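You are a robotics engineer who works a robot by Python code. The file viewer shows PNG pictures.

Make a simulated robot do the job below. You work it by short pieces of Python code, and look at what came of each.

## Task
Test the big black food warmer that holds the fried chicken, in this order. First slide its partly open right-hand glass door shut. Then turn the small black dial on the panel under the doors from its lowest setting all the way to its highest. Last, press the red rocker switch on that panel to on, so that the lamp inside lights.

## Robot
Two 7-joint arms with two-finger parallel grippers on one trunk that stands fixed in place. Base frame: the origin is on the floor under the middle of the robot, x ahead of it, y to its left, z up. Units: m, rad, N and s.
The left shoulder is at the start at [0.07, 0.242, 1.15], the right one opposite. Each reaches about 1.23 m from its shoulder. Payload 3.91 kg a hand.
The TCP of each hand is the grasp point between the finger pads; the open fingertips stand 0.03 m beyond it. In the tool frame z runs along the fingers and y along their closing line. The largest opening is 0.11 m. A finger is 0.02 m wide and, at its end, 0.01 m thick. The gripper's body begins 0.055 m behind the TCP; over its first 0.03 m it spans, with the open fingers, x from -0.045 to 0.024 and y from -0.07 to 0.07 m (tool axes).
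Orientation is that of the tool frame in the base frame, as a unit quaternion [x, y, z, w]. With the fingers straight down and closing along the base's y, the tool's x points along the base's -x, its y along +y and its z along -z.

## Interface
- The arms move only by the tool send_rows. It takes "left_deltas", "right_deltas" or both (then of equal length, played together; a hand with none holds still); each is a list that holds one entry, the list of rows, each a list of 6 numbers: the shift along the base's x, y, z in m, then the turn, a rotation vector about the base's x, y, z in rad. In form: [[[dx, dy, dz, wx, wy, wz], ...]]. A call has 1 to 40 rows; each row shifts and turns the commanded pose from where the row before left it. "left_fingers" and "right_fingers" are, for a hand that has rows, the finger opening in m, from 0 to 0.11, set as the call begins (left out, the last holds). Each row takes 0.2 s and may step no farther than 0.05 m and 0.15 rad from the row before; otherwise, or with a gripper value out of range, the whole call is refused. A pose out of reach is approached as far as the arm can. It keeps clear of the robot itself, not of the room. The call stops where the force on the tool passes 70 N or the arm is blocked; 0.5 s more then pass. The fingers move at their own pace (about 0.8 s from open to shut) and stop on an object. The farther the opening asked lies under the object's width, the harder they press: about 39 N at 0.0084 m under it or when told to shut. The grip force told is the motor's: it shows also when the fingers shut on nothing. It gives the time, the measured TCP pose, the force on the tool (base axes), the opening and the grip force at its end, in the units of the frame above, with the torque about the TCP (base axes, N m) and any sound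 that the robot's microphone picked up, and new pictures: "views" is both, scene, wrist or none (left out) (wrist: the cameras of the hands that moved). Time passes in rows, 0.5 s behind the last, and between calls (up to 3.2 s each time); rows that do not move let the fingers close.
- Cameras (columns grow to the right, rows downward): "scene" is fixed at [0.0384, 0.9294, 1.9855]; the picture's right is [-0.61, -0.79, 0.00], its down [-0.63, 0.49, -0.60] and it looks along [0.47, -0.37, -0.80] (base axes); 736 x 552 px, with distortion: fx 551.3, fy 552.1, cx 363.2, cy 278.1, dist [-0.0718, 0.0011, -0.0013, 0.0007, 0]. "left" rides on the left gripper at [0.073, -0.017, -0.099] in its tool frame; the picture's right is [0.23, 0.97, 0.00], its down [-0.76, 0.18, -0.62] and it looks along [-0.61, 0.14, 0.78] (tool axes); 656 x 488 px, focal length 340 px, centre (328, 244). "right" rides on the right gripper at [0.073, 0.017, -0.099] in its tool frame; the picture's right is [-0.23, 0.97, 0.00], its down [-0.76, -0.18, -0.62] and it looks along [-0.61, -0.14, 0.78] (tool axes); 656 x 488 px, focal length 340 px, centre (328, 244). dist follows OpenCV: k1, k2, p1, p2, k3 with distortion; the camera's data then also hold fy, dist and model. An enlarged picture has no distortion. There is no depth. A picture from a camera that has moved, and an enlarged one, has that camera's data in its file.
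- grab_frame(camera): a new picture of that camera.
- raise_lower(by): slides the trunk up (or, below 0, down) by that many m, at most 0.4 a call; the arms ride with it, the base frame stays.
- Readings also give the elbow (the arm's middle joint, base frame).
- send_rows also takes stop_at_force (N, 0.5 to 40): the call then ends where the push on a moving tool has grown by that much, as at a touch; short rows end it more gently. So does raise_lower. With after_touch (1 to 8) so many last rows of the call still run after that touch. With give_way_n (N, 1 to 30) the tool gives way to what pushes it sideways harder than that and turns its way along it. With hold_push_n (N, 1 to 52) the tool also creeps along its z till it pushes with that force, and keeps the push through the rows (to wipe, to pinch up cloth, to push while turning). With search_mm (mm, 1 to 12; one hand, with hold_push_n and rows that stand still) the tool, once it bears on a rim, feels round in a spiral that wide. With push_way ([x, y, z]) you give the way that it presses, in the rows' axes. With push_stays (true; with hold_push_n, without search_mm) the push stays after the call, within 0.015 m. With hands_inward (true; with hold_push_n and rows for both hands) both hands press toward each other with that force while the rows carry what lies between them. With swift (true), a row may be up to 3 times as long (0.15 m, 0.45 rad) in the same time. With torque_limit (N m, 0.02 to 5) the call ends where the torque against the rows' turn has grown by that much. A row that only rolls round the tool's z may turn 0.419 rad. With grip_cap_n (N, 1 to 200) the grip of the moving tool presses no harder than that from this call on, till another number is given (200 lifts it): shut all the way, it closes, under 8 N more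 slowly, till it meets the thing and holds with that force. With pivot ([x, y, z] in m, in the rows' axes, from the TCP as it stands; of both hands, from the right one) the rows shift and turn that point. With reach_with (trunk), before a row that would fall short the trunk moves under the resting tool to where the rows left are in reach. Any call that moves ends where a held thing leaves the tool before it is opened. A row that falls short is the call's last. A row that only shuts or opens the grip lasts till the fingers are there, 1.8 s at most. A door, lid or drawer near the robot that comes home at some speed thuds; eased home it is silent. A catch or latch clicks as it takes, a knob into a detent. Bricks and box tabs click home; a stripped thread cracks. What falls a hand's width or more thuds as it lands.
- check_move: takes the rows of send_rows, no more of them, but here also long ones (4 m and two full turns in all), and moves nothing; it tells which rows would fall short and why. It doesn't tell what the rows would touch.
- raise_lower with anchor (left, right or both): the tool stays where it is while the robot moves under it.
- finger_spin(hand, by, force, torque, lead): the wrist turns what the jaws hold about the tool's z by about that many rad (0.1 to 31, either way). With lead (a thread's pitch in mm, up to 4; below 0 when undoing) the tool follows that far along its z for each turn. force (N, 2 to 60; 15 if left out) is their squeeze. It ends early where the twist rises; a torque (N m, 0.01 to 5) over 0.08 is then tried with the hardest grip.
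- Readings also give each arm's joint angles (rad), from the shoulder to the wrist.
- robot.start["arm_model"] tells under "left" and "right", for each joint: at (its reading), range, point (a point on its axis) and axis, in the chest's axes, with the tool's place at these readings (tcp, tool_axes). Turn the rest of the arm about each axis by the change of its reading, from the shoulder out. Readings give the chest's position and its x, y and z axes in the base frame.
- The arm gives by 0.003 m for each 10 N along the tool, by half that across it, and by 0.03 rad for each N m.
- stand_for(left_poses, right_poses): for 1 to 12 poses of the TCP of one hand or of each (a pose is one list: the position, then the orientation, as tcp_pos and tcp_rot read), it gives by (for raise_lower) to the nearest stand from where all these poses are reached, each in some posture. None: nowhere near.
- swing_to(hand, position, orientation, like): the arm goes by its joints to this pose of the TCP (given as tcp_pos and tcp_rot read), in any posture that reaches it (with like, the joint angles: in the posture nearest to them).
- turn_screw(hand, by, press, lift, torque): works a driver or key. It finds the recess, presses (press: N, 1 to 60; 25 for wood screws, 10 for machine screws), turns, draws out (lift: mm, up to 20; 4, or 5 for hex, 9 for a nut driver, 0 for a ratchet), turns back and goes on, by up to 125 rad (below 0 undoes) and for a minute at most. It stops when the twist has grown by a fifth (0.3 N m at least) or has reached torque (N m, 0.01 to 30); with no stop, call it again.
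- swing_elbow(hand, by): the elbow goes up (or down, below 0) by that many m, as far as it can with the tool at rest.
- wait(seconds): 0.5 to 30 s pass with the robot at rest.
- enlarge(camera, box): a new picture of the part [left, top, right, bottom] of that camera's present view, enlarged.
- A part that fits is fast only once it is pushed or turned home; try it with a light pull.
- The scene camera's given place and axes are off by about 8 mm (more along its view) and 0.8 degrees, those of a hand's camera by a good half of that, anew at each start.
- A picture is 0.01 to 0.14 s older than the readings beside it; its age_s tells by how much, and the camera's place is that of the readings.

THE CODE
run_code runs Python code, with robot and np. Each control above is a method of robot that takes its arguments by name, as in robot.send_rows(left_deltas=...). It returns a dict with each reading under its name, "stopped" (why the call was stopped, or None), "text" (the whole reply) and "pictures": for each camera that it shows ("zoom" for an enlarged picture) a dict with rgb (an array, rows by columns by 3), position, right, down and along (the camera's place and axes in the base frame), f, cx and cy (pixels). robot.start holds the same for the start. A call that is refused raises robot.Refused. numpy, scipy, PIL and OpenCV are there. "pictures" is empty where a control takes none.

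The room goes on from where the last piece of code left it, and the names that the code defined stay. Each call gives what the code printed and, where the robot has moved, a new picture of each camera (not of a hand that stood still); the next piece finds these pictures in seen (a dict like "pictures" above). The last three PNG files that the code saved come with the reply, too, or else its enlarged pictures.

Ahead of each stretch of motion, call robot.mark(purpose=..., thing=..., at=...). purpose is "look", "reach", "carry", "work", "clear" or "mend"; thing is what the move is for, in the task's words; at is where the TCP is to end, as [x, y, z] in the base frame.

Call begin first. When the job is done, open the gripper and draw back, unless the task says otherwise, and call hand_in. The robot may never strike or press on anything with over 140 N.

Request:
begin()

```text
The code runs in /workdir/runs/start0.
t: 0.0
left_tcp_pos: [0.4975, 0.6723, 1.3453]
left_tcp_rot: [0.0, 1.0, 0.0, -0.001]
left_ft_force: [-0.5, -0.5, -0.6]
left_moment: [0.02, 0.04, 0.02]
left_finger_gap: 0.11
left_grasp_force: 0.1
left_joint angles: [0.377, 1.984, 0.042, 1.784, 2.059, -1.888, 0.222]
left_elbow: [0.0253, 0.7354, 1.3673]
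right_tcp_pos: [0.5427, 0.023, 1.3803]
right_tcp_rot: [0.0, 1.0, -0.001, 0.0]
right_ft_force: [0.0, 0.7, 0.7]
right_moment: [0.01, 0.0, -0.03]
right_finger_gap: 0.1099
right_grasp_force: 0.1
right_joint angles: [1.932, 0.41, -1.108, 1.866, -1.033, 2.009, -1.485]
right_elbow: [0.539, -0.4304, 1.3462]
trunk travel left (down, up): [-0.595, 0.345]
chest position: [0.0086, 0.0035, 1.1498]
chest axes: [[1.0, 0.0004, -0.0067], [-0.0004, 1.0, -0.0039], [0.0067, 0.0039, 1.0]]
at 0 s; pictures: scene, right, left
```

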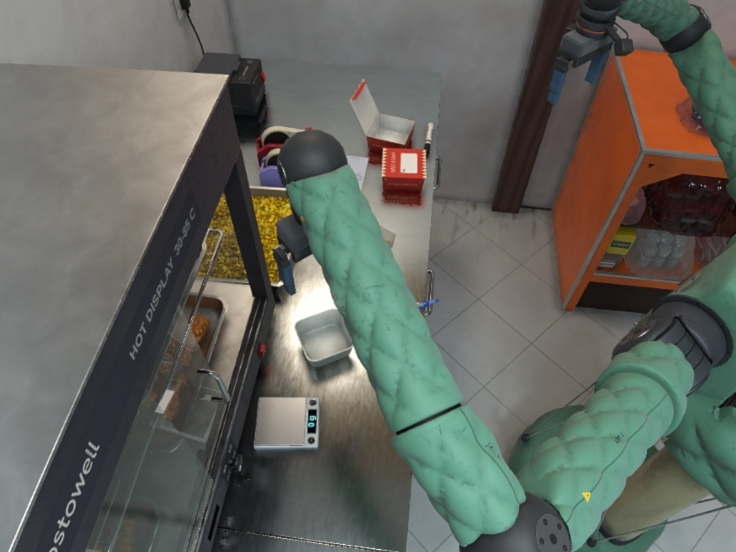

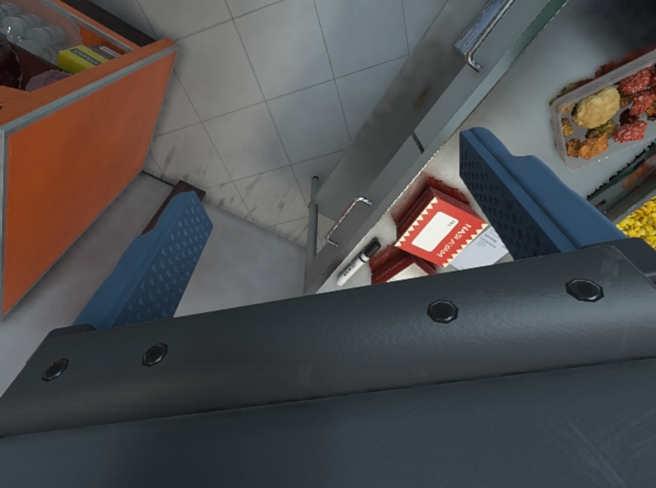

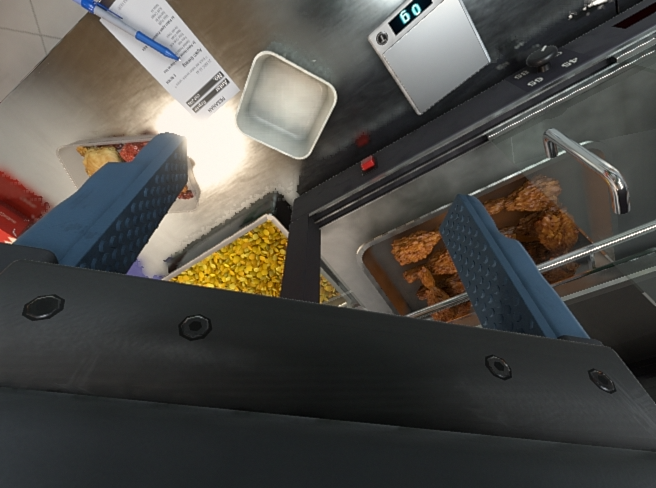

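```python
from PIL import Image
import cv2
S=robot.start
print(S.keys())
for k,p in S['pictures'].items():
    print(k,{a:b for a,b in p.items() if a!='rgb'})
print(S['arm_model'])
z=robot.enlarge(camera='scene',box=[130,250,370,550]); Z1=z['pictures']['zoom']
Image.fromarray(Z1['rgb']).save('a.png')
z=robot.enlarge(camera='left',box=[440,0,656,220]); Z2=z['pictures']['zoom']
Image.fromarray(Z2['rgb']).save('b.png')
z=robot.enlarge(camera='left',box=[270,100,510,320]); Z3=z['pictures']['zoom']
Image.fromarray(Z3['rgb']).save('c.png')
print({a:b for a,b in Z1.items() if a!='rgb'})
```

```text
dict_keys(['stopped', 'text', 't', 'left_tcp_pos', 'left_tcp_rot', 'left_ft_force', 'left_moment', 'left_finger_gap', 'left_grasp_force', 'left_joint angles', 'left_elbow', 'right_tcp_pos', 'right_tcp_rot', 'right_ft_force', 'right_moment', 'right_finger_gap', 'right_grasp_force', 'right_joint angles', 'right_elbow', 'trunk travel left (down, up)', 'chest position', 'chest axes', 'pictures', 'arm_model'])
scene {'position': array([0.0384, 0.9294, 1.9855]), 'right': array([-0.6101, -0.7923,  0.    ]), 'down': array([-0.6346,  0.4887, -0.5987]), 'along': array([ 0.4743, -0.3653, -0.801 ]), 'f': 551.3, 'cx': 363.2, 'cy': 278.1, 'fy': 552.1, 'dist': array([-0.0718,  0.0011, -0.0013,  0.0007,  0.    ]), 'model': 'radial', 'age_s': 0.05}
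right {'position': array([0.4703, 0.0398, 1.4796]), 'right': array([ 0.2263,  0.974 , -0.0013]), 'down': array([ 0.7615, -0.176 ,  0.6239]), 'along': array([ 0.6075, -0.1423, -0.7815]), 'f': 339.7, 'cx': 328.0, 'cy': 244.0, 'age_s': 0.044}
left {'position': array([0.4248, 0.6561, 1.4449]), 'right': array([-2.282e-01,  9.736e-01,  9.000e-04]), 'down': array([0.7617, 0.1779, 0.623 ]), 'along': array([ 0.6064,  0.1429, -0.7821]), 'f': 339.7, 'cx': 328.0, 'cy': 244.0, 'age_s': 0.039}
{'left': {'at': [0.37751, 1.98392, 0.04189, 1.78303, 2.06019, -1.88792, 0.22113], 'range': [[-1.15192, 2.96706], [-0.40143, 2.56563], [-2.56563, 2.56563], [0.03491, 2.51327], [-2.86234, 2.86234], [-2.00713, 2.00713], [-3.00197, 3.00197]], 'point': [[0.0623, 0.1514, 0.0017], [0.0623, 0.238, 0.0021], [0.0379, 0.3864, 0.063], [0.0147, 0.7319, 0.2205], [0.1639, 0.7313, 0.2887], [0.4772, 0.6598, 0.3979], [0.4779, 0.6602, 0.3429]], 'axis': [[0.0, -1.0, -0.0039], [0.9271, -0.0014, 0.3749], [0.1505, -0.9144, -0.3758], [0.3819, 0.4044, -0.8311], [-0.9231, 0.2106, -0.3217], [-0.2192, -0.9756, -0.0099], [-0.0123, -0.0073, 0.9999]], 'slides': [False, False, False, False, False, False, False], 'tcp': [0.4796, 0.6612, 0.208], 'tool_axes': [[-0.9999, -0.0001, -0.0123], [-0.0002, 1.0, 0.0073], [0.0123, 0.0073, -0.9999]]}, 'right': {'at': [1.93243, 0.41033, -1.10863, 1.86593, -1.03341, 2.00818, -1.48458], 'range': [[-1.15192, 2.96706], [-0.40143, 2.56563], [-2.56563, 2.56563], [0.03491, 2.51327], [-2.86234, 2.86234], [-2.00713, 2.00713], [-3.00197, 3.00197]], 'point': [[0.0623, -0.1603, 0.0005], [0.0623, -0.247, 0.0002], [0.2011, -0.3119, 0.0535], [0.5314, -0.433, 0.1982], [0.5503, -0.2947, 0.2843], [0.5218, 0.0107, 0.4297], [0.5225, 0.0111, 0.3747]], 'axis': [[0.0, -1.0, -0.0039], [0.36, 0.0036, -0.9329], [0.8555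, -0.4002, 0.3286], [-0.4882, -0.4119, 0.7694], [-0.0837, 0.8996, 0.4285], [-0.9962, -0.0865, -0.013], [0.0125, 0.0066, -0.9999]], 'slides': [False, False, False, False, False, False, False], 'tcp': [0.5242, 0.012, 0.2397], 'tool_axes': [[-0.9999, -0.0003, -0.0125], [-0.0004, 1.0, 0.0066], [0.0125, 0.0066, -0.9999]]}}
{'position': array([0.0384, 0.9294, 1.9855]), 'right': array([-0.6101, -0.7923,  0.    ]), 'down': array([-0.6346,  0.4887, -0.5987]), 'along': array([ 0.4743, -0.3653, -0.801 ]), 'f': 979.6, 'cx': 576.5, 'cy': 50.1, 'age_s': 0.05}
at 0 s; pictures: a.png, b.png, c.png
```

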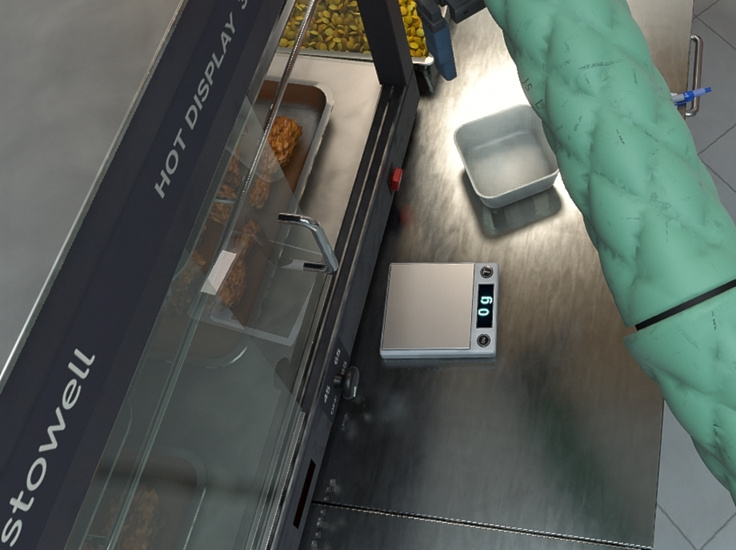

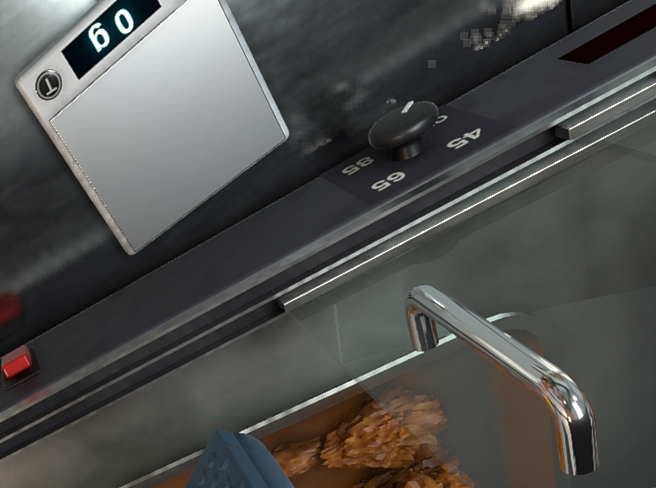

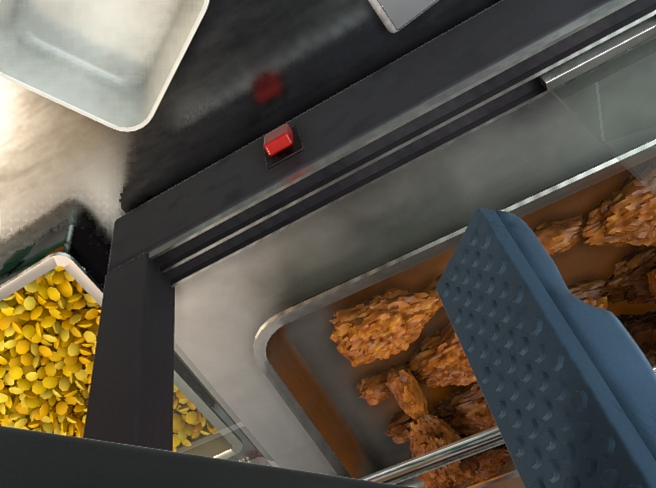

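```python
def zoom(cam,box,name=None):
    p=robot.enlarge(camera=cam,box=box)['pictures']['zoom']
    if name: Image.fromarray(p['rgb']).save(name)
    return p
def ray(p,u,v):
    fy=p.get('fy',p['f'])
    x=(u-p['cx'])/p['f']; y=(v-p['cy'])/fy
    if 'dist' in p and p['dist'] is not None:
        K=np.array([[p['f'],0,p['cx']],[0,fy,p['cy']],[0,0,1]])
        x,y=cv2.undistortPoints(np.array([[[u,v]]],float),K,np.array(p['dist'],float))[0,0]
    d=x*np.array(p['right'])+y*np.array(p['down'])+np.array(p['along'])
    return np.array(p['position']),d/np.linalg.norm(d)
def tri(*obs):
    A=np.zeros((3,3));b=np.zeros(3);rs=[ray(*o) for o in obs]
    for o,d in rs:
        M=np.eye(3)-np.outer(d,d);A+=M;b+=M@o
    X=np.linalg.solve(A,b)
    return X,[round(float(np.linalg.norm(np.cross(X-o,d))),4) for o,d in rs]
def proj(p,X):
    q=np.array(X)-p['position'];z=q@p['along']
    return np.array([p['cx']+p['f']*(q@p['right'])/z,p['cy']+p.get('fy',p['f'])*(q@p['down'])/z])
def onplane(p,u,v,P,n):
    o,d=ray(p,u,v);n=np.array(n,float);return o+d*((np.array(P)-o)@n)/(d@n)
np.set_printoptions(precision=4,suppress=True)
A1=zoom('scene',[170,330,290,420],'a.png')
A2=zoom('scene',[180,420,300,510],'b.png')
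A3=zoom('scene',[200,260,320,350],'c.png')
```

```text
at 0 s; pictures: a.png, b.png, c.png
```

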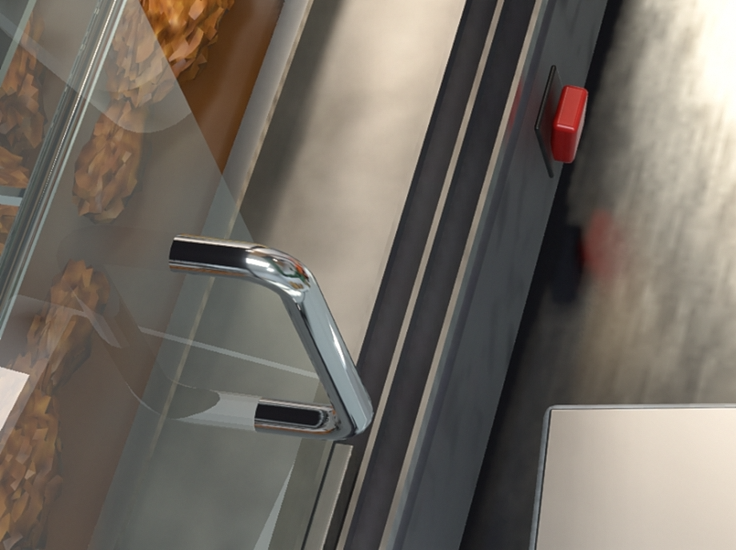

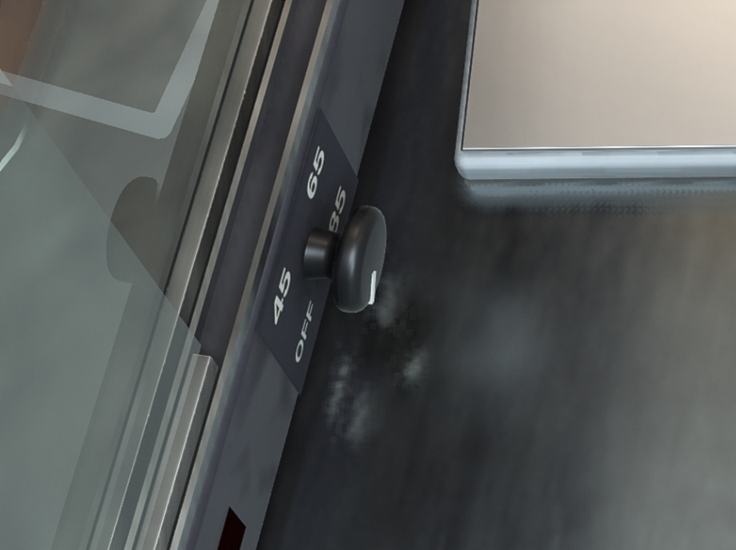

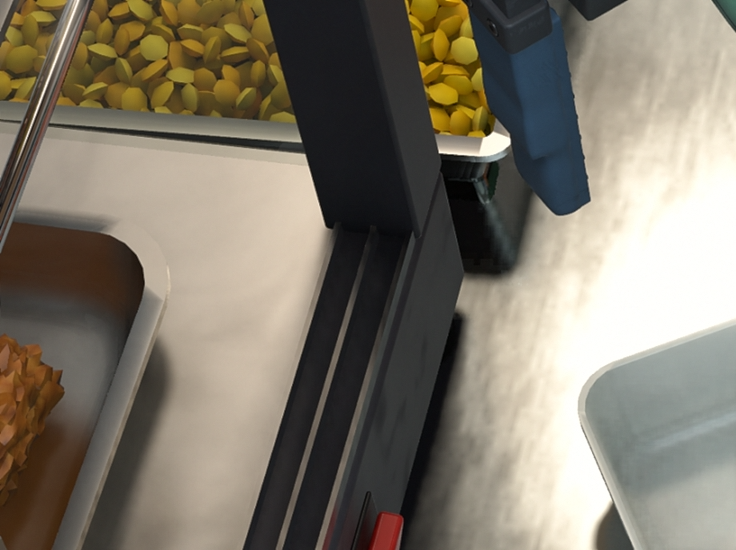

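```python
B1=zoom('left',[520,115,656,216],'a.png')
B2=zoom('left',[480,10,600,100],'b.png')
B3=zoom('left',[280,140,400,230],'c.png')
```

```text
at 0 s; pictures: a.png, b.png, c.png
```

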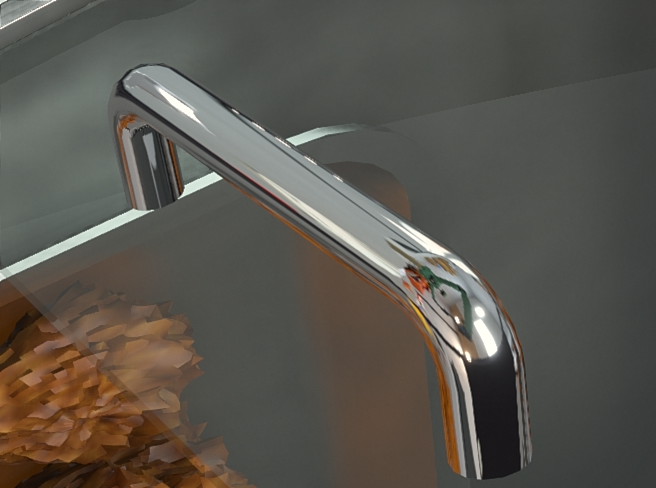

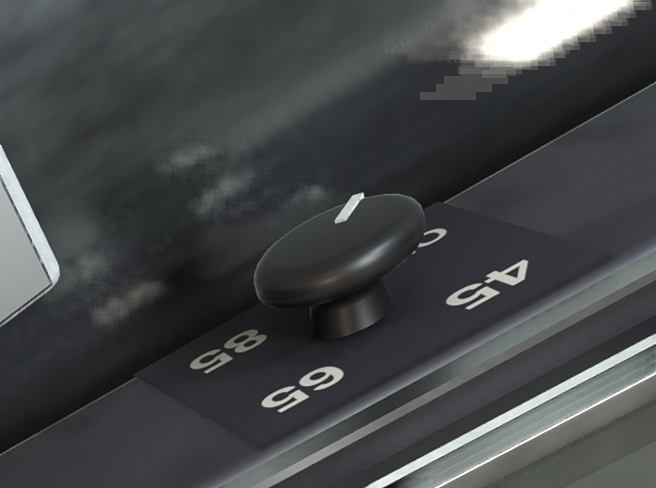

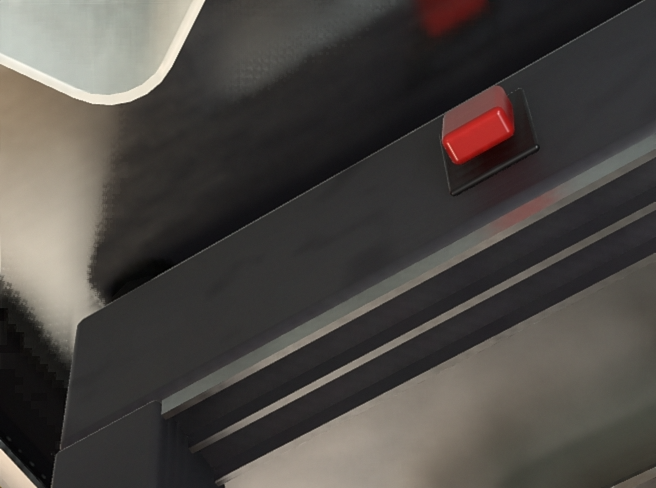

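```python
F={
'h_top_base':((A1,173,253),(B1,490,467)),
'h_bot_base':((A1,257,416),(B1,157,197)),
'h_top_corner':((A1,296,280),(B1,462,300)),
'h_bot_corner':((A1,355,420),(B1,140,88)),
'ptr_out':((A2,371,302),(B2,360,195)),
'ptr_in':((A2,374,273),(B2,340,221)),
'45':((A2,282,296),(B2,487,285)),
'65':((A2,316,172),(B2,303,389)),
'85':((A2,338,209),(B2,228,351)),
'plate_br':((A2,358,180),(B2,136,376)),
'plate_bl':((A2,298,394),(B2,440,202)),
'plate_tl':((A2,258,333),(B2,612,256)),
'plate_tr':((A2,323,110),(B2,261,446)),
'sw_tr':((A1,554,67),(B3,452,194)),
'sw_tl':((A1,537,128),(B3,538,149)),
'sw_bl':((A1,552,176),(B3,523,90)),
'rail_mid':((A3,373,228),(B3,192,449)),
'rail_back':((A3,337,226),(B3,218,482)),
'rail_front':((A3,414,234),(B3,163,410)),
'corner_bot':((A3,463,275),(B3,78,324)),
'corner_top':((A3,442,172),(B3,60,450)),
'door_corner':((A1,343,444),(Z2,282,303)),
'ldoor_corner':((A2,205,356),(Z2,562,131)),
'scale_bl':((A2,461,150),(Z2,288,137)),
'scale_br':((A1,548,407),(Z2,133,252)),
}
P={}
for k,o in F.items():
    P[k],e=tri(*o);print(k,P[k],e)
```

```text
h_top_base [0.5039 0.8959 1.233 ] [0.0056, 0.0056]
h_bot_base [0.5046 0.8969 1.1337] [0.0054, 0.0054]
h_top_corner [0.4816 0.875  1.2284] [0.0063, 0.0063]
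h_bot_corner [0.4849 0.8766 1.1378] [0.0056, 0.0056]
ptr_out [0.4271 0.9192 0.9853] [0.005, 0.005]
ptr_in [0.4321 0.9142 0.9916] [0.0053, 0.0053]
45 [0.435  0.9397 1.0123] [0.0052, 0.0052]
65 [0.4614 0.9129 1.0142] [0.0054, 0.0054]
85 [0.4617 0.9126 0.9788] [0.0052, 0.0052]
plate_br [0.4727 0.9027 0.9633] [0.0055, 0.0055]
plate_bl [0.4246 0.9508 0.9632] [0.0048, 0.0048]
plate_tl [0.424  0.9505 1.0273] [0.0055, 0.0055]
plate_tr [0.4715 0.9021 1.0283] [0.0059, 0.0059]
sw_tr [0.6213 0.7518 1.0159] [0.0064, 0.0064]
sw_tl [0.6042 0.7689 1.0165] [0.0064, 0.0064]
sw_bl [0.6046 0.7689 0.9815] [0.0061, 0.0061]
rail_mid [0.6898 0.701  1.0506] [0.0063, 0.0063]
rail_back [0.6985 0.71   1.0503] [0.0065, 0.0065]
rail_front [0.68   0.6912 1.0497] [0.0065, 0.0065]
corner_bot [0.7073 0.6673 0.9712] [0.0072, 0.0072]
corner_top [0.6995 0.6683 1.0466] [0.0073, 0.0073]
door_corner [0.5272 0.8768 1.0436] [0.0038, 0.0038]
ldoor_corner [0.4212 0.965  1.0406] [0.0044, 0.0044]
scale_bl [0.4585 0.8716 0.968 ] [0.0051, 0.0051]
scale_br [0.5387 0.8127 0.9649] [0.005, 0.005]
at 0 s; pictures: none, as the robot has not moved
```

```python
G1=zoom('scene',[520,0,680,120],'a.png')
G2=zoom('scene',[230,120,470,300],'b.png')
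G3=zoom('scene',[220,290,440,470],'c.png')
n=np.array([1,1,0])/2**.5;u=np.array([1,-1,0])/2**.5;up=np.array([0,0,1.])
def W(X): X=np.array(X);return np.array([X@u,X@n,X[2]])
for k in P: print(k,W(P[k]))
```

```text
h_top_base [-0.2772  0.9898  1.233 ]
h_bot_base [-0.2774  0.991   1.1337]
h_top_corner [-0.2782  0.9593  1.2284]
h_bot_corner [-0.277   0.9627  1.1378]
ptr_out [-0.3479  0.952   0.9853]
ptr_in [-0.3409  0.952   0.9916]
45 [-0.3569  0.972   1.0123]
65 [-0.3193  0.9718  1.0142]
85 [-0.3189  0.9718  0.9788]
plate_br [-0.304   0.9726  0.9633]
plate_bl [-0.3721  0.9726  0.9632]
plate_tl [-0.3723  0.9719  1.0273]
plate_tr [-0.3045  0.9713  1.0283]
sw_tr [-0.0923  0.9709  1.0159]
sw_tl [-0.1164  0.9709  1.0165]
sw_bl [-0.1162  0.9712  0.9815]
rail_mid [-0.0079  0.9835  1.0506]
rail_back [-0.0082  0.996   1.0503]
rail_front [-0.0079  0.9696  1.0497]
corner_bot [0.0283 0.972  0.9712]
corner_top [0.0221 0.9672 1.0466]
door_corner [-0.2472  0.9928  1.0436]
ldoor_corner [-0.3845  0.9801  1.0406]
scale_bl [-0.2921  0.9406  0.968 ]
scale_br [-0.1937  0.9556  0.9649]
at 0 s; pictures: a.png, b.png, c.png
```

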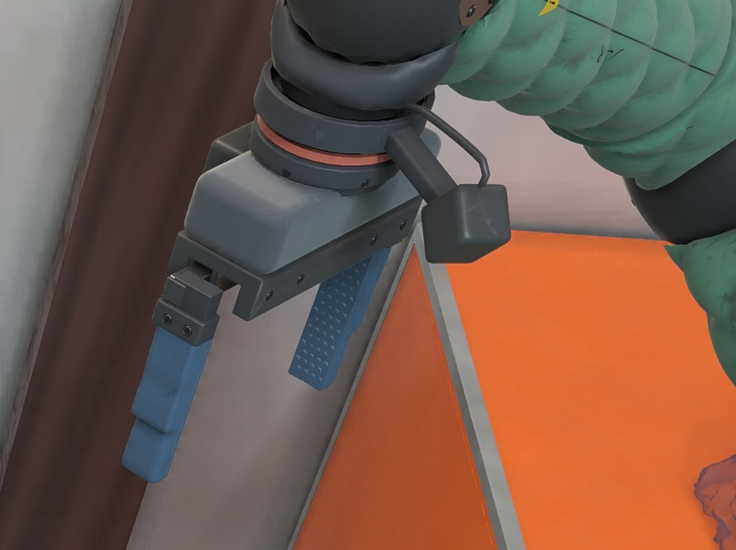

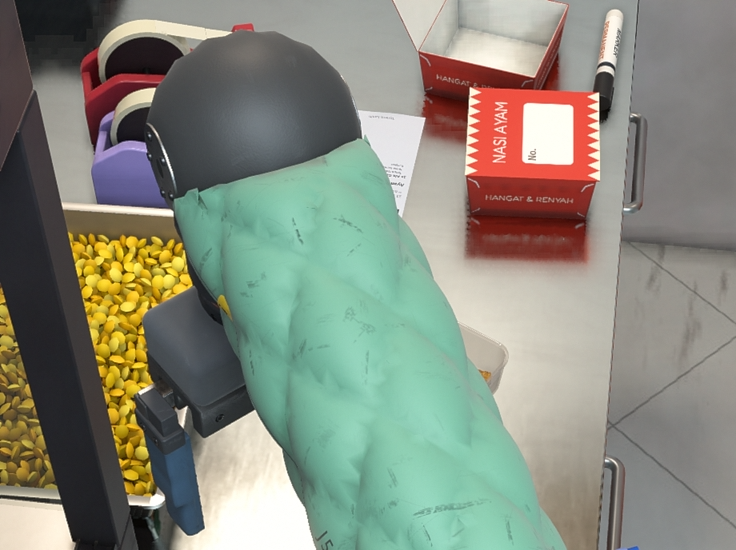

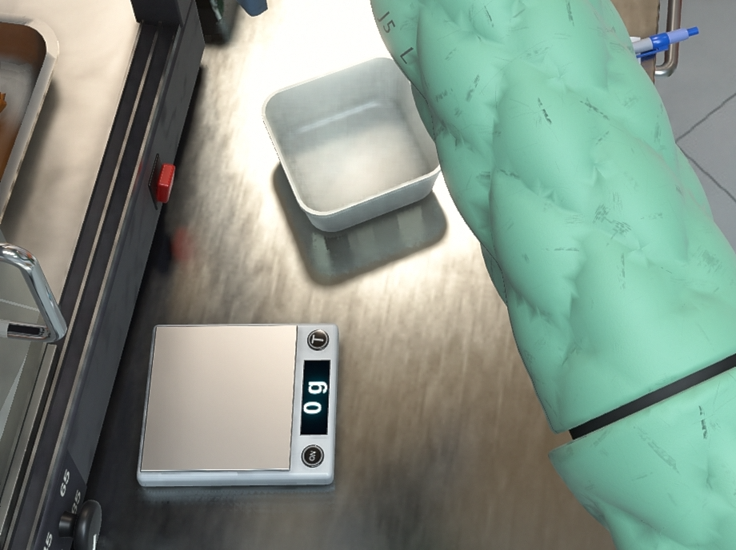

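```python
from scipy.spatial.transform import Rotation as Rot
SC=S['pictures']['scene'];L0=S['pictures']['left']
for nm,(a,b) in {'s1':(153,325),'s2':(337,325),'s3':(333,474),'s4':(139,474)}.items():
    print(nm,W(onplane(G3,a,b,[0,0,.966],up)))
print('Tbtn',W(tri((G3,318,340),(Z2,49,84))[0]))
print('tub',W(tri((G3,266,103),(L0,303,157))[0]),W(tri((G3,318,214),(L0,336,92))[0]))
print('top corner',W(onplane(SC,229,76,n*.972,n)),W(onplane(SC,15,545,n*.972,n)))
print('sw reflect',W(tri((A1,598,245),(Z3,267,87))[0]), W(tri((A1,572,125),(Z3,279,138))[0]))
AM=S['arm_model']['left']
def fk(q,chest=None,axes=None):
    chest=np.array(S['chest position'] if chest is None else chest);C=np.array(S['chest axes'] if axes is None else axes).T
    R=np.eye(3);t=np.zeros(3);pts=[]
    for i in range(7):
        p=np.array(AM['point'][i]);a=np.array(AM['axis'][i]);a=a/np.linalg.norm(a)
        pts.append(chest+C@(R@p+t))
        Ri=Rot.from_rotvec(a*(q[i]-AM['at'][i])).as_matrix()
        t=R@(p-Ri@p)+t;R=R@Ri
    return chest+C@(R@np.array(AM['tcp'])+t),C@R@np.array(AM['tool_axes']).T,np.array(pts)
print(fk(S['left_joint angles']))
def B(uu,nn,z): return uu*u+nn*n+z*up
def ori(al,ph=0):
    al=np.radians(al)
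    z=n*np.cos(al)-up*np.sin(al); y=-u; x=np.cross(y,z)
    return Rot.from_rotvec(n*np.radians(ph))*Rot.from_matrix(np.c_[x,y,z])
print(ori(45).as_matrix(), W(S['left_tcp_pos']))
def rows_between(p0,R0,p1,R1,N):
    return [list(np.r_[(np.array(p1)-p0)/N,(R1*R0.inv()).as_rotvec()/N])]*N
p0=np.array(S['left_tcp_pos']);R0=Rot.from_quat(S['left_tcp_rot'])
for al in (25,35,45):
    seq=[(p0,R0),(B(-.277,.87,1.23),ori(al)),(B(-.277,.95,1.19),ori(al)),(B(-.03,.95,1.19),ori(al)),(B(-.03,.88,1.2),ori(al)),(B(-.338,.9,1.06),ori(50,-45)),(B(-.338,.94,1.01),ori(50,-45)),(B(-.338,.94,1.01),ori(50,45))]
    rows=sum([rows_between(*seq[i],*seq[i+1],1) for i in range(len(seq)-1)],[])
    print(al,robot.check_move(left_deltas=[rows])['text'])
```

```text
s1 [-0.1961  0.9516  0.966 ]
s2 [-0.1804  0.8312  0.966 ]
s3 [-0.2791  0.8161  0.966 ]
s4 [-0.2947  0.9361  0.966 ]
Tbtn [-0.1884  0.8479  0.9582]
tub [-0.0295  0.9125  0.992 ] [-0.1122  0.8617  0.991 ]
top corner [0.0539 0.972  1.5231] [-0.5874  0.972   1.5212]
sw reflect [-0.1018  0.9697  0.9015] [-0.1049  0.9643  0.9992]
(array([0.4894, 0.6655, 1.3517]), array([[-1.   , -0.001,  0.005],
       [-0.001,  1.   ,  0.005],
       [-0.005,  0.005, -1.   ]]), array([[0.0709, 0.1549, 1.1505],
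       [0.0708, 0.2415, 1.1506],
       [0.0468, 0.3902, 1.2111],
       [0.0246, 0.7362, 1.3674],
       [0.1743, 0.7358, 1.4345],
       [0.4884, 0.6646, 1.5416],
       [0.4887, 0.6648, 1.4866]]))
[[-0.5    -0.7071  0.5   ]
 [-0.5     0.7071  0.5   ]
 [-0.7071  0.     -0.7071]] [-0.1236  0.8272  1.3453]
25 every row is in reach
35 every row is in reach
45 every row is in reach
at 0 s; pictures: scene
```

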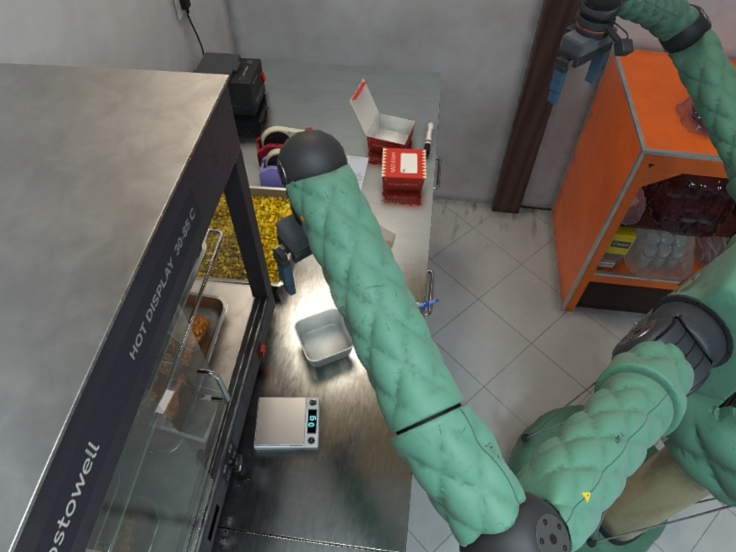

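```python
last=S
def cur(): return np.array(last['left_tcp_pos']),Rot.from_quat(last['left_tcp_rot'])
def show(r):
    p=np.array(r['left_tcp_pos']);f=np.array(r['left_ft_force']);m=np.array(r['left_moment'])
    print('t',r['t'],'stopped',r['stopped'],'tcp',W(p),'F',W(f),'M',W(m),'gap',r['left_finger_gap'],'grip',r['left_grasp_force'],'q',r['left_joint angles'],'elbow',W(r['left_elbow']))
    for k in r:
        if 'sound' in k or 'hear' in k: print(k,r[k])
def poses_to_rows(ps):
    return [[float(v) for v in np.r_[ps[i+1][0]-ps[i][0],(ps[i+1][1]*ps[i][1].inv()).as_rotvec()]] for i in range(len(ps)-1)]
def ease(N):
    s=np.linspace(0,1,N+1);return 0.5*s+0.5*(3*s**2-2*s**3)
def bez(pts,s):
    pts=[np.array(p) for p in pts]
    while len(pts)>1: pts=[a*(1-s)+b*s for a,b in zip(pts,pts[1:])]
    return pts[0]
def path(pts,R1,step=0.035,rstep=0.12,start=None):
    p0,R0=cur() if start is None else start
    rv=(R1*R0.inv()).as_rotvec()
    for N in range(1,41):
        ps=[(bez([p0]+list(pts),s),Rot.from_rotvec(rv*s)*R0) for s in ease(N)]
        r=np.array(poses_to_rows(ps))
        if np.linalg.norm(r[:,:3],axis=1).max()<=step and np.linalg.norm(r[:,3:],axis=1).max()<=rstep: break
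    return ps
def send(rows,**kw):
    global last
    last=robot.send_rows(left_deltas=[rows],**kw);show(last);return last
tgt=B(-.277,.895,1.222)
rows=poses_to_rows(path([B(-.26,.83,1.27),tgt],ori(35)))
print(len(rows),robot.check_move(left_deltas=[rows])['text'])
robot.mark(purpose='reach',thing='handle of the right-hand glass door',at=list(B(-.277,.95,1.185)))
r=send(rows,left_fingers=0.06);print(r['text'])
```

```text
13 every row is in reach
t 3.9 stopped None tcp [-0.2768  0.8933  1.2223] F [-1.2021 -0.2121 -0.9   ] M [-0.0212  0.0212 -0.04  ] gap 0.0604 grip 0.0 q [1.047, 2.218, -0.925, 2.147, 1.134, -0.979, 1.075] elbow [-0.617   0.3634  1.3204]
t: 3.9
left_tcp_pos: [0.4359, 0.8274, 1.2223]
left_tcp_rot: [-0.341, 0.82, 0.178, 0.425]
left_ft_force: [-1.0, 0.7, -0.9]
left_moment: [0.0, 0.03, -0.04]
left_finger_gap: 0.0604
left_grasp_force: 0.0
left_joint angles: [1.047, 2.218, -0.925, 2.147, 1.134, -0.979, 1.075]
left_elbow: [-0.1793, 0.6932, 1.3204]
right_tcp_pos: [0.543, 0.0228, 1.38]
right_tcp_rot: [0.0, 1.0, -0.001, -0.001]
right_ft_force: [-0.4, 0.2, 0.2]
right_moment: [0.0, -0.02, 0.04]
right_finger_gap: 0.1099
right_grasp_force: 0.1
right_joint angles: [1.929, 0.41, -1.11, 1.862, -1.037, 2.009, -1.489]
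right_elbow: [0.5422, -0.4272, 1.3456]
left joints allow a turn about the tool's z of: [4.363, -2.094]
trunk travel left (down, up): [-0.595, 0.345]
chest position: [0.007, 0.0041, 1.1495]
chest axes: [[1.0, 0.0, -0.0051], [0.0, 1.0, -0.0038], [0.0051, 0.0038, 1.0]]
at 4 s; pictures: scene, left
```

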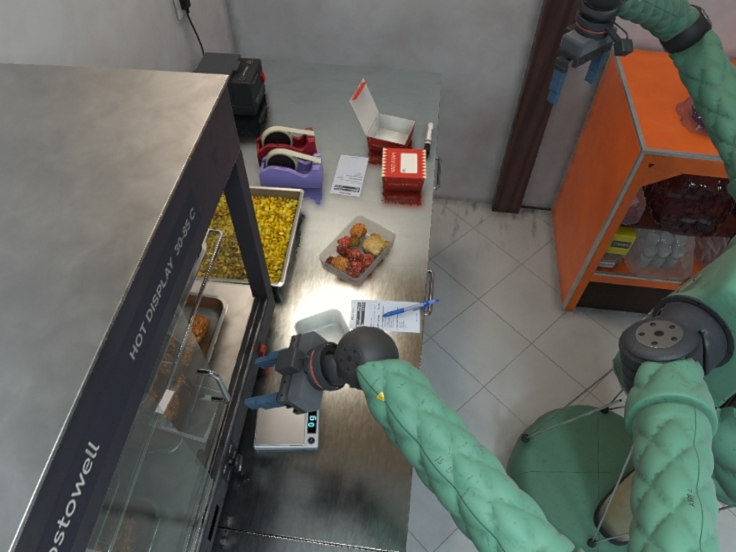

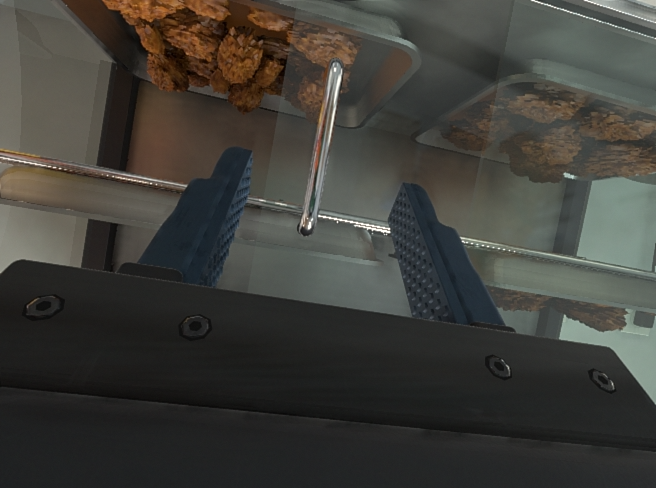

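```python
L1=seen['left'];SC1=seen['scene']
C1=zoom('left',[190,50,460,250],'a.png')
C2=zoom('scene',[180,320,340,440],'b.png')
for k in ['h_top_base','h_bot_base','h_top_corner','h_bot_corner']: print(k,proj(C1,P[k]))
p,R=cur()
for sy in (-1,1):
    for sx in (-1,1): 
        X=p+R.apply([sx*.01,sy*.03,.03]);print(sy,sx,proj(C1,X),proj(C2,X))
```

```text
h_top_base [282.4513 475.196 ]
h_bot_base [351.2171 103.7445]
h_top_corner [299.7264 465.868 ]
h_bot_corner [364.7493  75.3723]
-1 -1 [163.6025 365.2663] [299.8171 194.0196]
-1 1 [175.6108 264.2063] [339.5855 219.6794]
1 -1 [478.2564 426.6214] [254.1813 352.7705]
1 1 [515.752  336.4939] [296.3026 377.2147]
at 4 s; pictures: a.png, b.png
```

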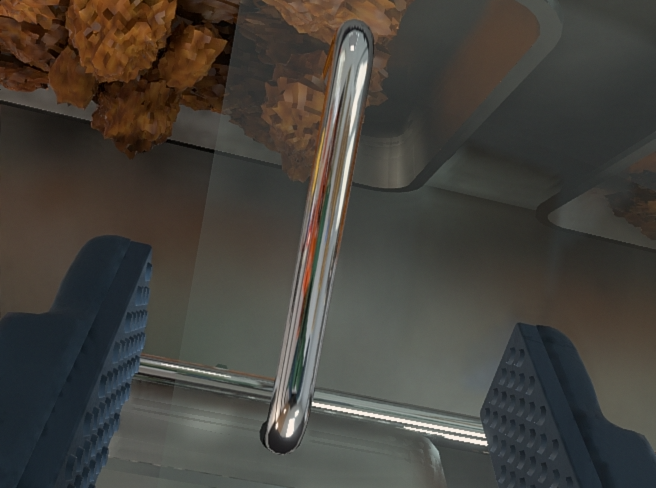

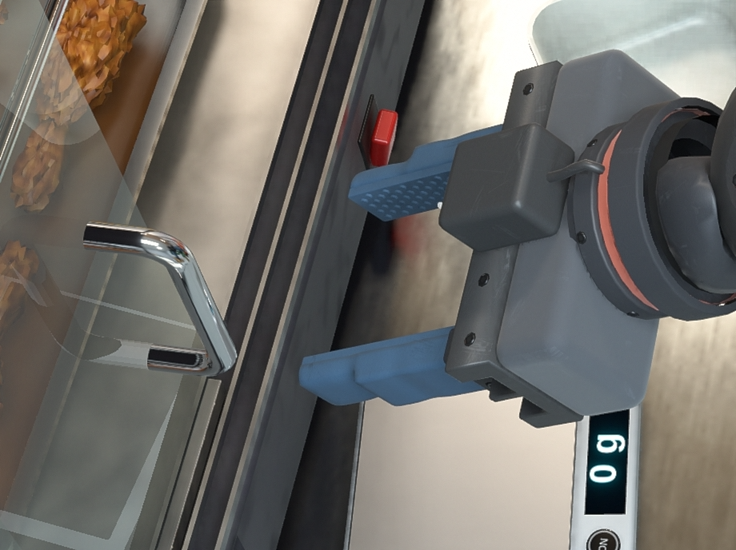

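```python
from scipy.optimize import least_squares
F={k:list(v) for k,v in F.items()}
F['h_top_base'].append((C1,276,433))
F['h_top_corner'].append((C1,289,418))
F['h_bot_corner'].append((C1,354,45))
for k in ['door_corner','corner_top','corner_bot']: F.pop(k,None)
pose1=cur()
TIPS=[(C1,pose1,.0604,1,-1,151,246),(C1,pose1,.0604,1,1,519,323),(C1,pose1,.0604,-1,1,481,412),
      (C2,pose1,.0604,-1,-1,349,197),(C2,pose1,.0604,1,-1,386,222),(C2,pose1,.0604,-1,1,303,358),
      (L0,(p0,R0),.11,1,-1,186,136),(L0,(p0,R0),.11,1,1,459,194),(L0,(p0,R0),.11,-1,1,440,228),
      (A3,(p0,R0),.11,1,1,591,203),
      (G1,(np.array(S['right_tcp_pos']),Rot.from_quat(S['right_tcp_rot'])),.11,1,-1,322,390),
      (G1,(np.array(S['right_tcp_pos']),Rot.from_quat(S['right_tcp_rot'])),.11,-1,-1,289,372)]
def is_scene(p): return np.allclose(p['position'],SC['position'])
def corr(p,x):
    e=x[:6] if is_scene(p) else x[6:12]
    M=np.c_[p['right'],p['down'],p['along']];M2=M@Rot.from_rotvec(e[3:]).as_matrix()
    q=dict(p);q.update(position=p['position']+M@e[:3],right=M2[:,0],down=M2[:,1],along=M2[:,2]);return q
def BA():
    ks=list(F)
    def res(x):
        r=list(x[:15]/np.r_[[.006]*3,[.01]*3,[.003]*3,[.005]*3,.002,.002,.002])
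        for i,k in enumerate(ks):
            X=x[15+3*i:18+3*i]
            for p,a,b in F[k]:
                o,d=ray(corr(p,x),a,b);r+=list(np.cross(X-o,d)/(.002 if 'corner' in k or 'scale' in k else .0007))
        for p,(t,R),g,sx,sy,a,b in TIPS:
            X=t+R.apply([sx*(.01+x[12]),sy*(g/2+x[13]),.03+x[14]])
            o,d=ray(corr(p,x),a,b);r+=list(np.cross(X-o,d)/(.001 if is_scene(p) else .0005))
        return np.array(r)
    x0=np.r_[np.zeros(15),np.concatenate([tri(*F[k])[0] for k in ks])]
    s=least_squares(res,x0,loss='soft_l1',x_scale=.001);x=s.x
    print('cost',s.cost,'max',np.abs(s.fun).max(),x[:6],x[6:12],x[12:15])
    return x[:15],{k:x[15+3*i:18+3*i] for i,k in enumerate(ks)}
CX,P=BA()
for k in P: print(k,W(P[k]),tri(*[(corr(p,CX),a,b) for p,a,b in F[k]])[1])
```

```text
cost 14.64719391532154 max 3.5300685713273143 [-0.0068 -0.0021 -0.0212  0.0036 -0.0058  0.003 ] [ 0.0007  0.0011  0.0069 -0.0013  0.0011  0.0054] [-0.0006  0.0008  0.0004]
h_top_base [-0.2767  1.0085  1.2237] [0.0005, 0.0003, 0.0002]
h_bot_base [-0.2769  1.0093  1.1222] [0.0, 0.0]
h_top_corner [-0.2774  0.9764  1.2193] [0.0013, 0.001, 0.0006]
h_bot_corner [-0.2766  0.9792  1.1282] [0.0004, 0.0005, 0.0005]
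ptr_out [-0.3495  0.9681  0.973 ] [0.0002, 0.0002]
ptr_in [-0.3422  0.9681  0.9794] [0.0, 0.0]
45 [-0.3588  0.989   0.9998] [0.0, 0.0]
65 [-0.3201  0.9887  1.0018] [0.0, 0.0]
85 [-0.3197  0.9887  0.966 ] [0.0002, 0.0002]
plate_br [-0.3044  0.9895  0.9503] [0.0, 0.0]
plate_bl [-0.3744  0.9896  0.95  ] [0.0004, 0.0004]
plate_tl [-0.3747  0.9889  1.015 ] [0.0003, 0.0003]
plate_tr [-0.3049  0.9882  1.0161] [0.0005, 0.0005]
sw_tr [-0.0855  0.9888  1.0005] [0.0001, 0.0001]
sw_tl [-0.1107  0.9885  1.0019] [0.0002, 0.0002]
sw_bl [-0.111   0.9883  0.9674] [0.0002, 0.0002]
rail_mid [0.0071 1.0061 1.0262] [0.0001, 0.0001]
rail_back [0.0074 1.0197 1.0251] [0.0002, 0.0002]
rail_front [0.0065 0.9911 1.0262] [0.0001, 0.0001]
ldoor_corner [-0.3873  0.9975  1.0284] [0.0008, 0.0008]
scale_bl [-0.2922  0.9561  0.9562] [0.0003, 0.0003]
scale_br [-0.1913  0.9715  0.9529] [0.0009, 0.0009]
at 4 s; pictures: none, as the robot has not moved
```

```python
for k in ['h_top_base','h_top_corner','h_bot_corner']:
    X,e=tri(*F[k][1:]);print(k,W(X),e)
for p,(t,R),g,sx,sy,a,b in TIPS:
    X=t+R.apply([sx*(.01+CX[12]),sy*(g/2+CX[13]),.03+CX[14]])
    o,d=ray(corr(p,CX),a,b);print(np.linalg.norm(np.cross(X-o,d)).round(4),proj(corr(p,CX),X),(a,b))
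zoom('left',[130,130,290,290],'a.png');zoom('left',[370,170,530,330],'b.png');zoom('scene',[230,330,330,420],'c.png');
```

```text
h_top_base [-0.2774  1.0058  1.2237] [0.0031, 0.0031]
h_top_corner [-0.278   0.9743  1.2192] [0.0033, 0.0033]
h_bot_corner [-0.2766  0.9746  1.1276] [0.0027, 0.0027]
0.0005 [154.0618 247.2735] (151, 246)
0.0007 [522.838  324.4821] (519, 323)
0.0009 [485.8285 413.9158] (481, 412)
0.0008 [348.7668 199.266 ] (349, 197)
0.0005 [384.7965 222.7771] (386, 222)
0.0006 [304.6264 359.2339] (303, 358)
0.0009 [183.4334 135.1389] (186, 136)
0.0008 [457.3066 192.97  ] (459, 194)
0.0007 [438.4939 228.0934] (440, 228)
0.0003 [590.6572 202.1921] (591, 203)
0.0002 [321.5668 390.2806] (322, 390)
0.0004 [289.9238 372.4029] (289, 372)
at 4 s; pictures: a.png, b.png, c.png
```

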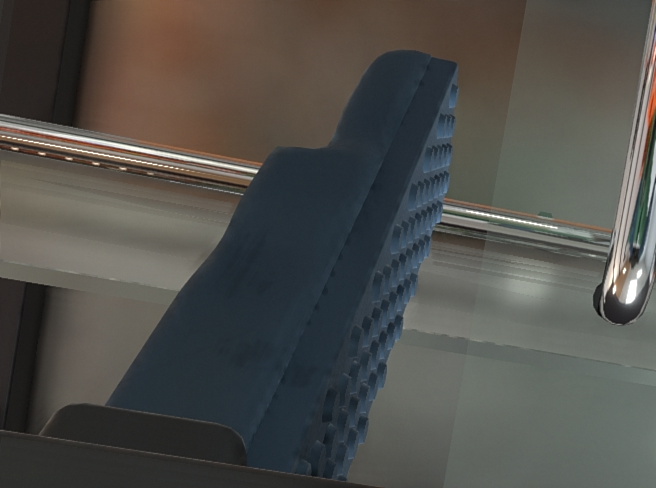

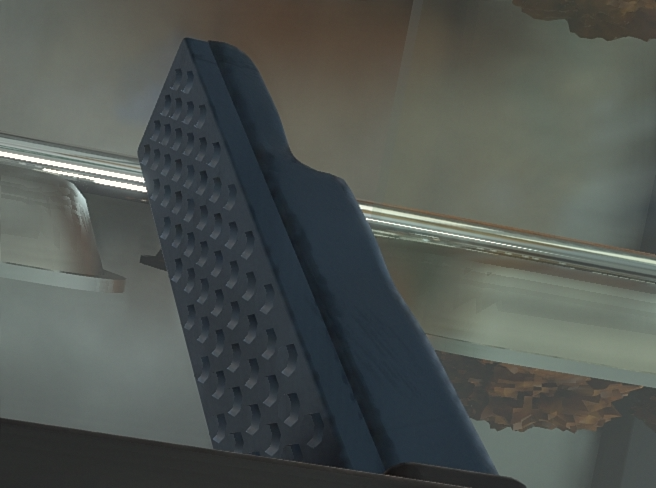

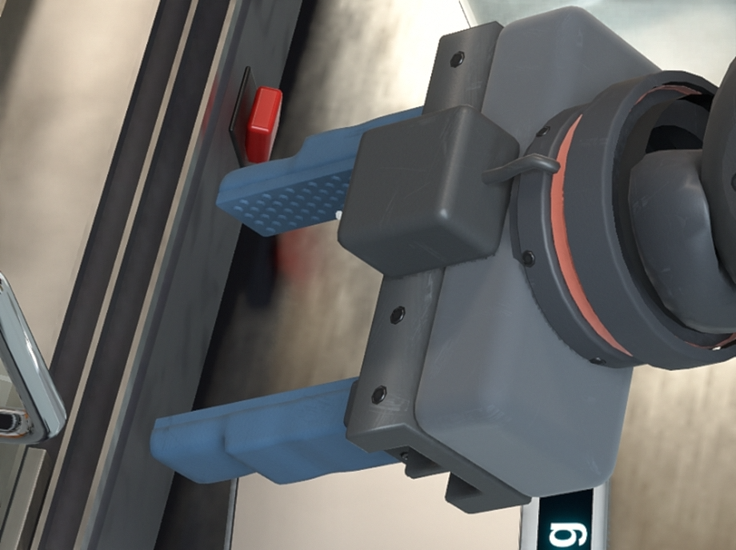

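```python
tgt=B(-.277,.966,1.18)
robot.mark(purpose='reach',thing='handle of the right-hand glass door',at=list(tgt))
send(poses_to_rows(path([tgt],ori(35),step=0.02)),left_fingers=0.04)
f=np.array(last['left_ft_force'])
if last['stopped'] is None and np.linalg.norm(f)<5:
    send([[0]*6]*2,left_fingers=0.0,grip_cap_n=25)
D1=zoom('scene',[160,320,320,440],'a.png')
```

```text
t 5.4 stopped None tcp [-0.278   0.966   1.1816] F [-0.9899 -0.1414  0.1   ] M [ 0.0141 -0.     -0.01  ] gap 0.0406 grip 0.1 q [1.005, 2.107, -0.976, 2.018, 1.052, -0.915, 1.07] elbow [-0.605   0.4187  1.3007]
t 7.1 stopped None tcp [-0.2765  0.9653  1.1815] F [-0.0707  0.2121  1.    ] M [0.0283 0.0283 0.    ] gap 0.0097 grip 23.8 q [1.007, 2.107, -0.976, 2.019, 1.051, -0.915, 1.075] elbow [-0.605   0.4187  1.3007]
at 7 s; pictures: scene, left, a.png
```

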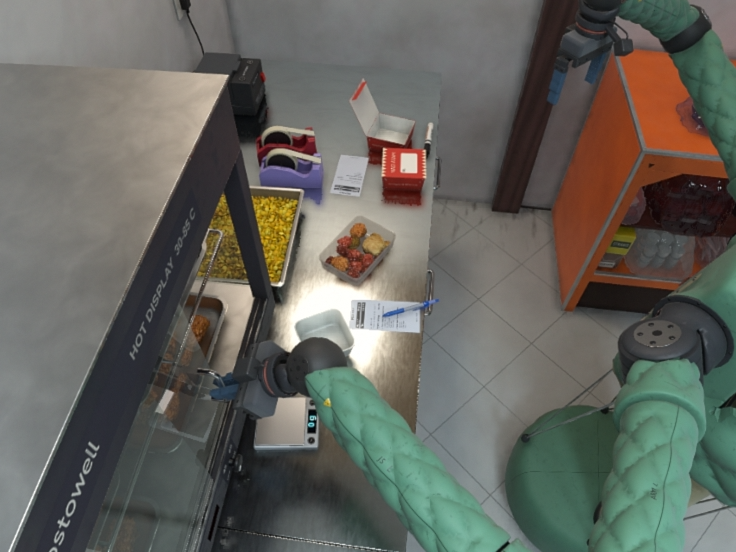

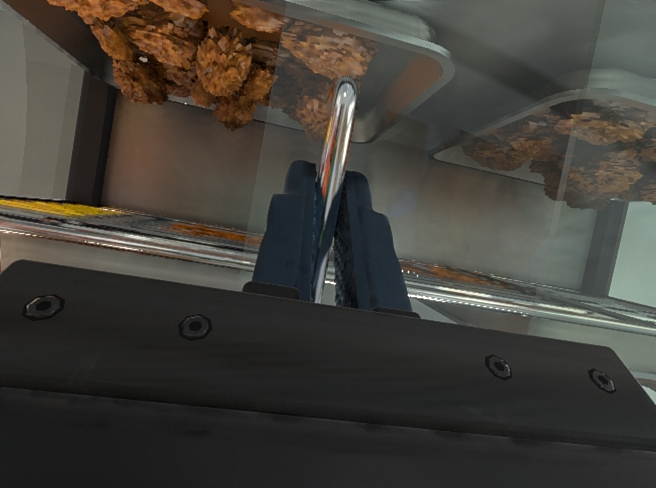

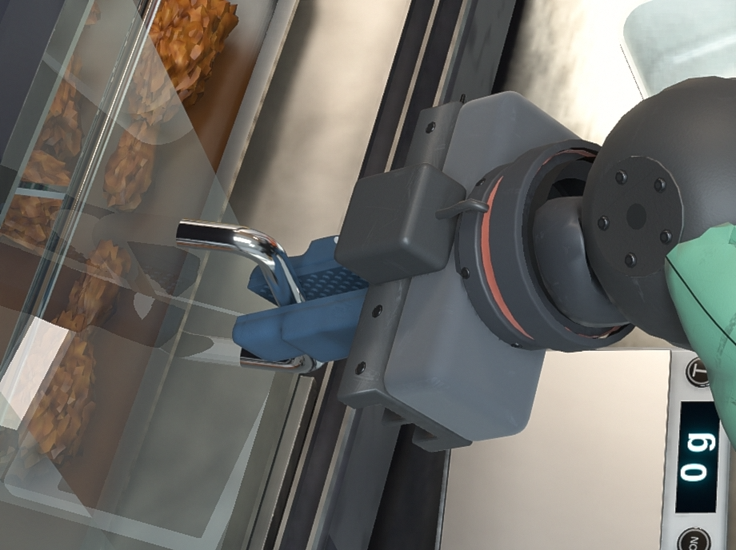

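```python
L2=seen['left']
robot.mark(purpose='work',thing='right-hand glass door',at=list(B(-.028,.966,1.18)))
p,R=cur()
send(poses_to_rows(path([p+u*.22],R,step=0.022)),give_way_n=8)
if last['stopped'] is None and np.linalg.norm(last['left_ft_force'])<15:
    send([list(np.r_[u*.004,0,0,0])]*12,stop_at_force=10)
print(last['text'])
D2=zoom('scene',[190,210,350,330],'a.png')
```

```text
t 10.1 stopped None tcp [-0.0578  0.9646  1.182 ] F [-1.5556  0.8485  1.1   ] M [-0.0424  0.0849  0.16  ] gap 0.0097 grip 24.0 q [0.906, 1.665, -0.648, 2.061, 0.845, -1.408, 1.208] elbow [-0.5081  0.601   1.1925]
t 12.5 stopped stopped in row 10 (left hand): the force on the tool changed by as much as was asked; the commanded pose now lies on the row's line, as far along as the tool got tcp [-0.0279  0.9651  1.1822] F [-0.6364  1.2021  1.3   ] M [ 0.1202 -0.0778 -0.13  ] gap 0.0097 grip 23.4 q [0.913, 1.58, -0.618, 2.053, 0.803, -1.484, 1.192] elbow [-0.4803  0.6237  1.1644]
heard thud
t: 12.5
left_tcp_pos: [0.6627, 0.7022, 1.1822]
left_tcp_rot: [-0.337, 0.82, 0.175, 0.428]
left_ft_force: [0.4, 1.3, 1.3]
left_moment: [0.03, -0.14, -0.13]
left_finger_gap: 0.0097
left_grasp_force: 23.4
left_joint angles: [0.913, 1.58, -0.618, 2.053, 0.803, -1.484, 1.192]
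left_elbow: [0.1014, 0.7807, 1.1644]
right_tcp_pos: [0.5429, 0.0229, 1.3805]
right_tcp_rot: [0.0, 1.0, -0.001, -0.001]
right_ft_force: [0.3, 0.0, -0.9]
right_moment: [-0.02, 0.04, 0.02]
right_finger_gap: 0.1099
right_grasp_force: 0.1
right_joint angles: [1.93, 0.412, -1.108, 1.868, -1.033, 2.009, -1.484]
right_elbow: [0.5379, -0.4296, 1.3476]
left joints allow a turn about the tool's z of: [4.189, -1.745]
trunk travel left (down, up): [-0.596, 0.344]
chest position: [0.0085, 0.0051, 1.1508]
chest axes: [[1.0, -0.0005, -0.0073], [0.0005, 1.0, -0.0039], [0.0073, 0.0039, 1.0]]
heard: thud
stopped in row 10 (left hand): the force on the tool changed by as much as was asked; the commanded pose now lies on the row's line, as far along as the tool got
at 13 s; pictures: scene, left, a.png
```

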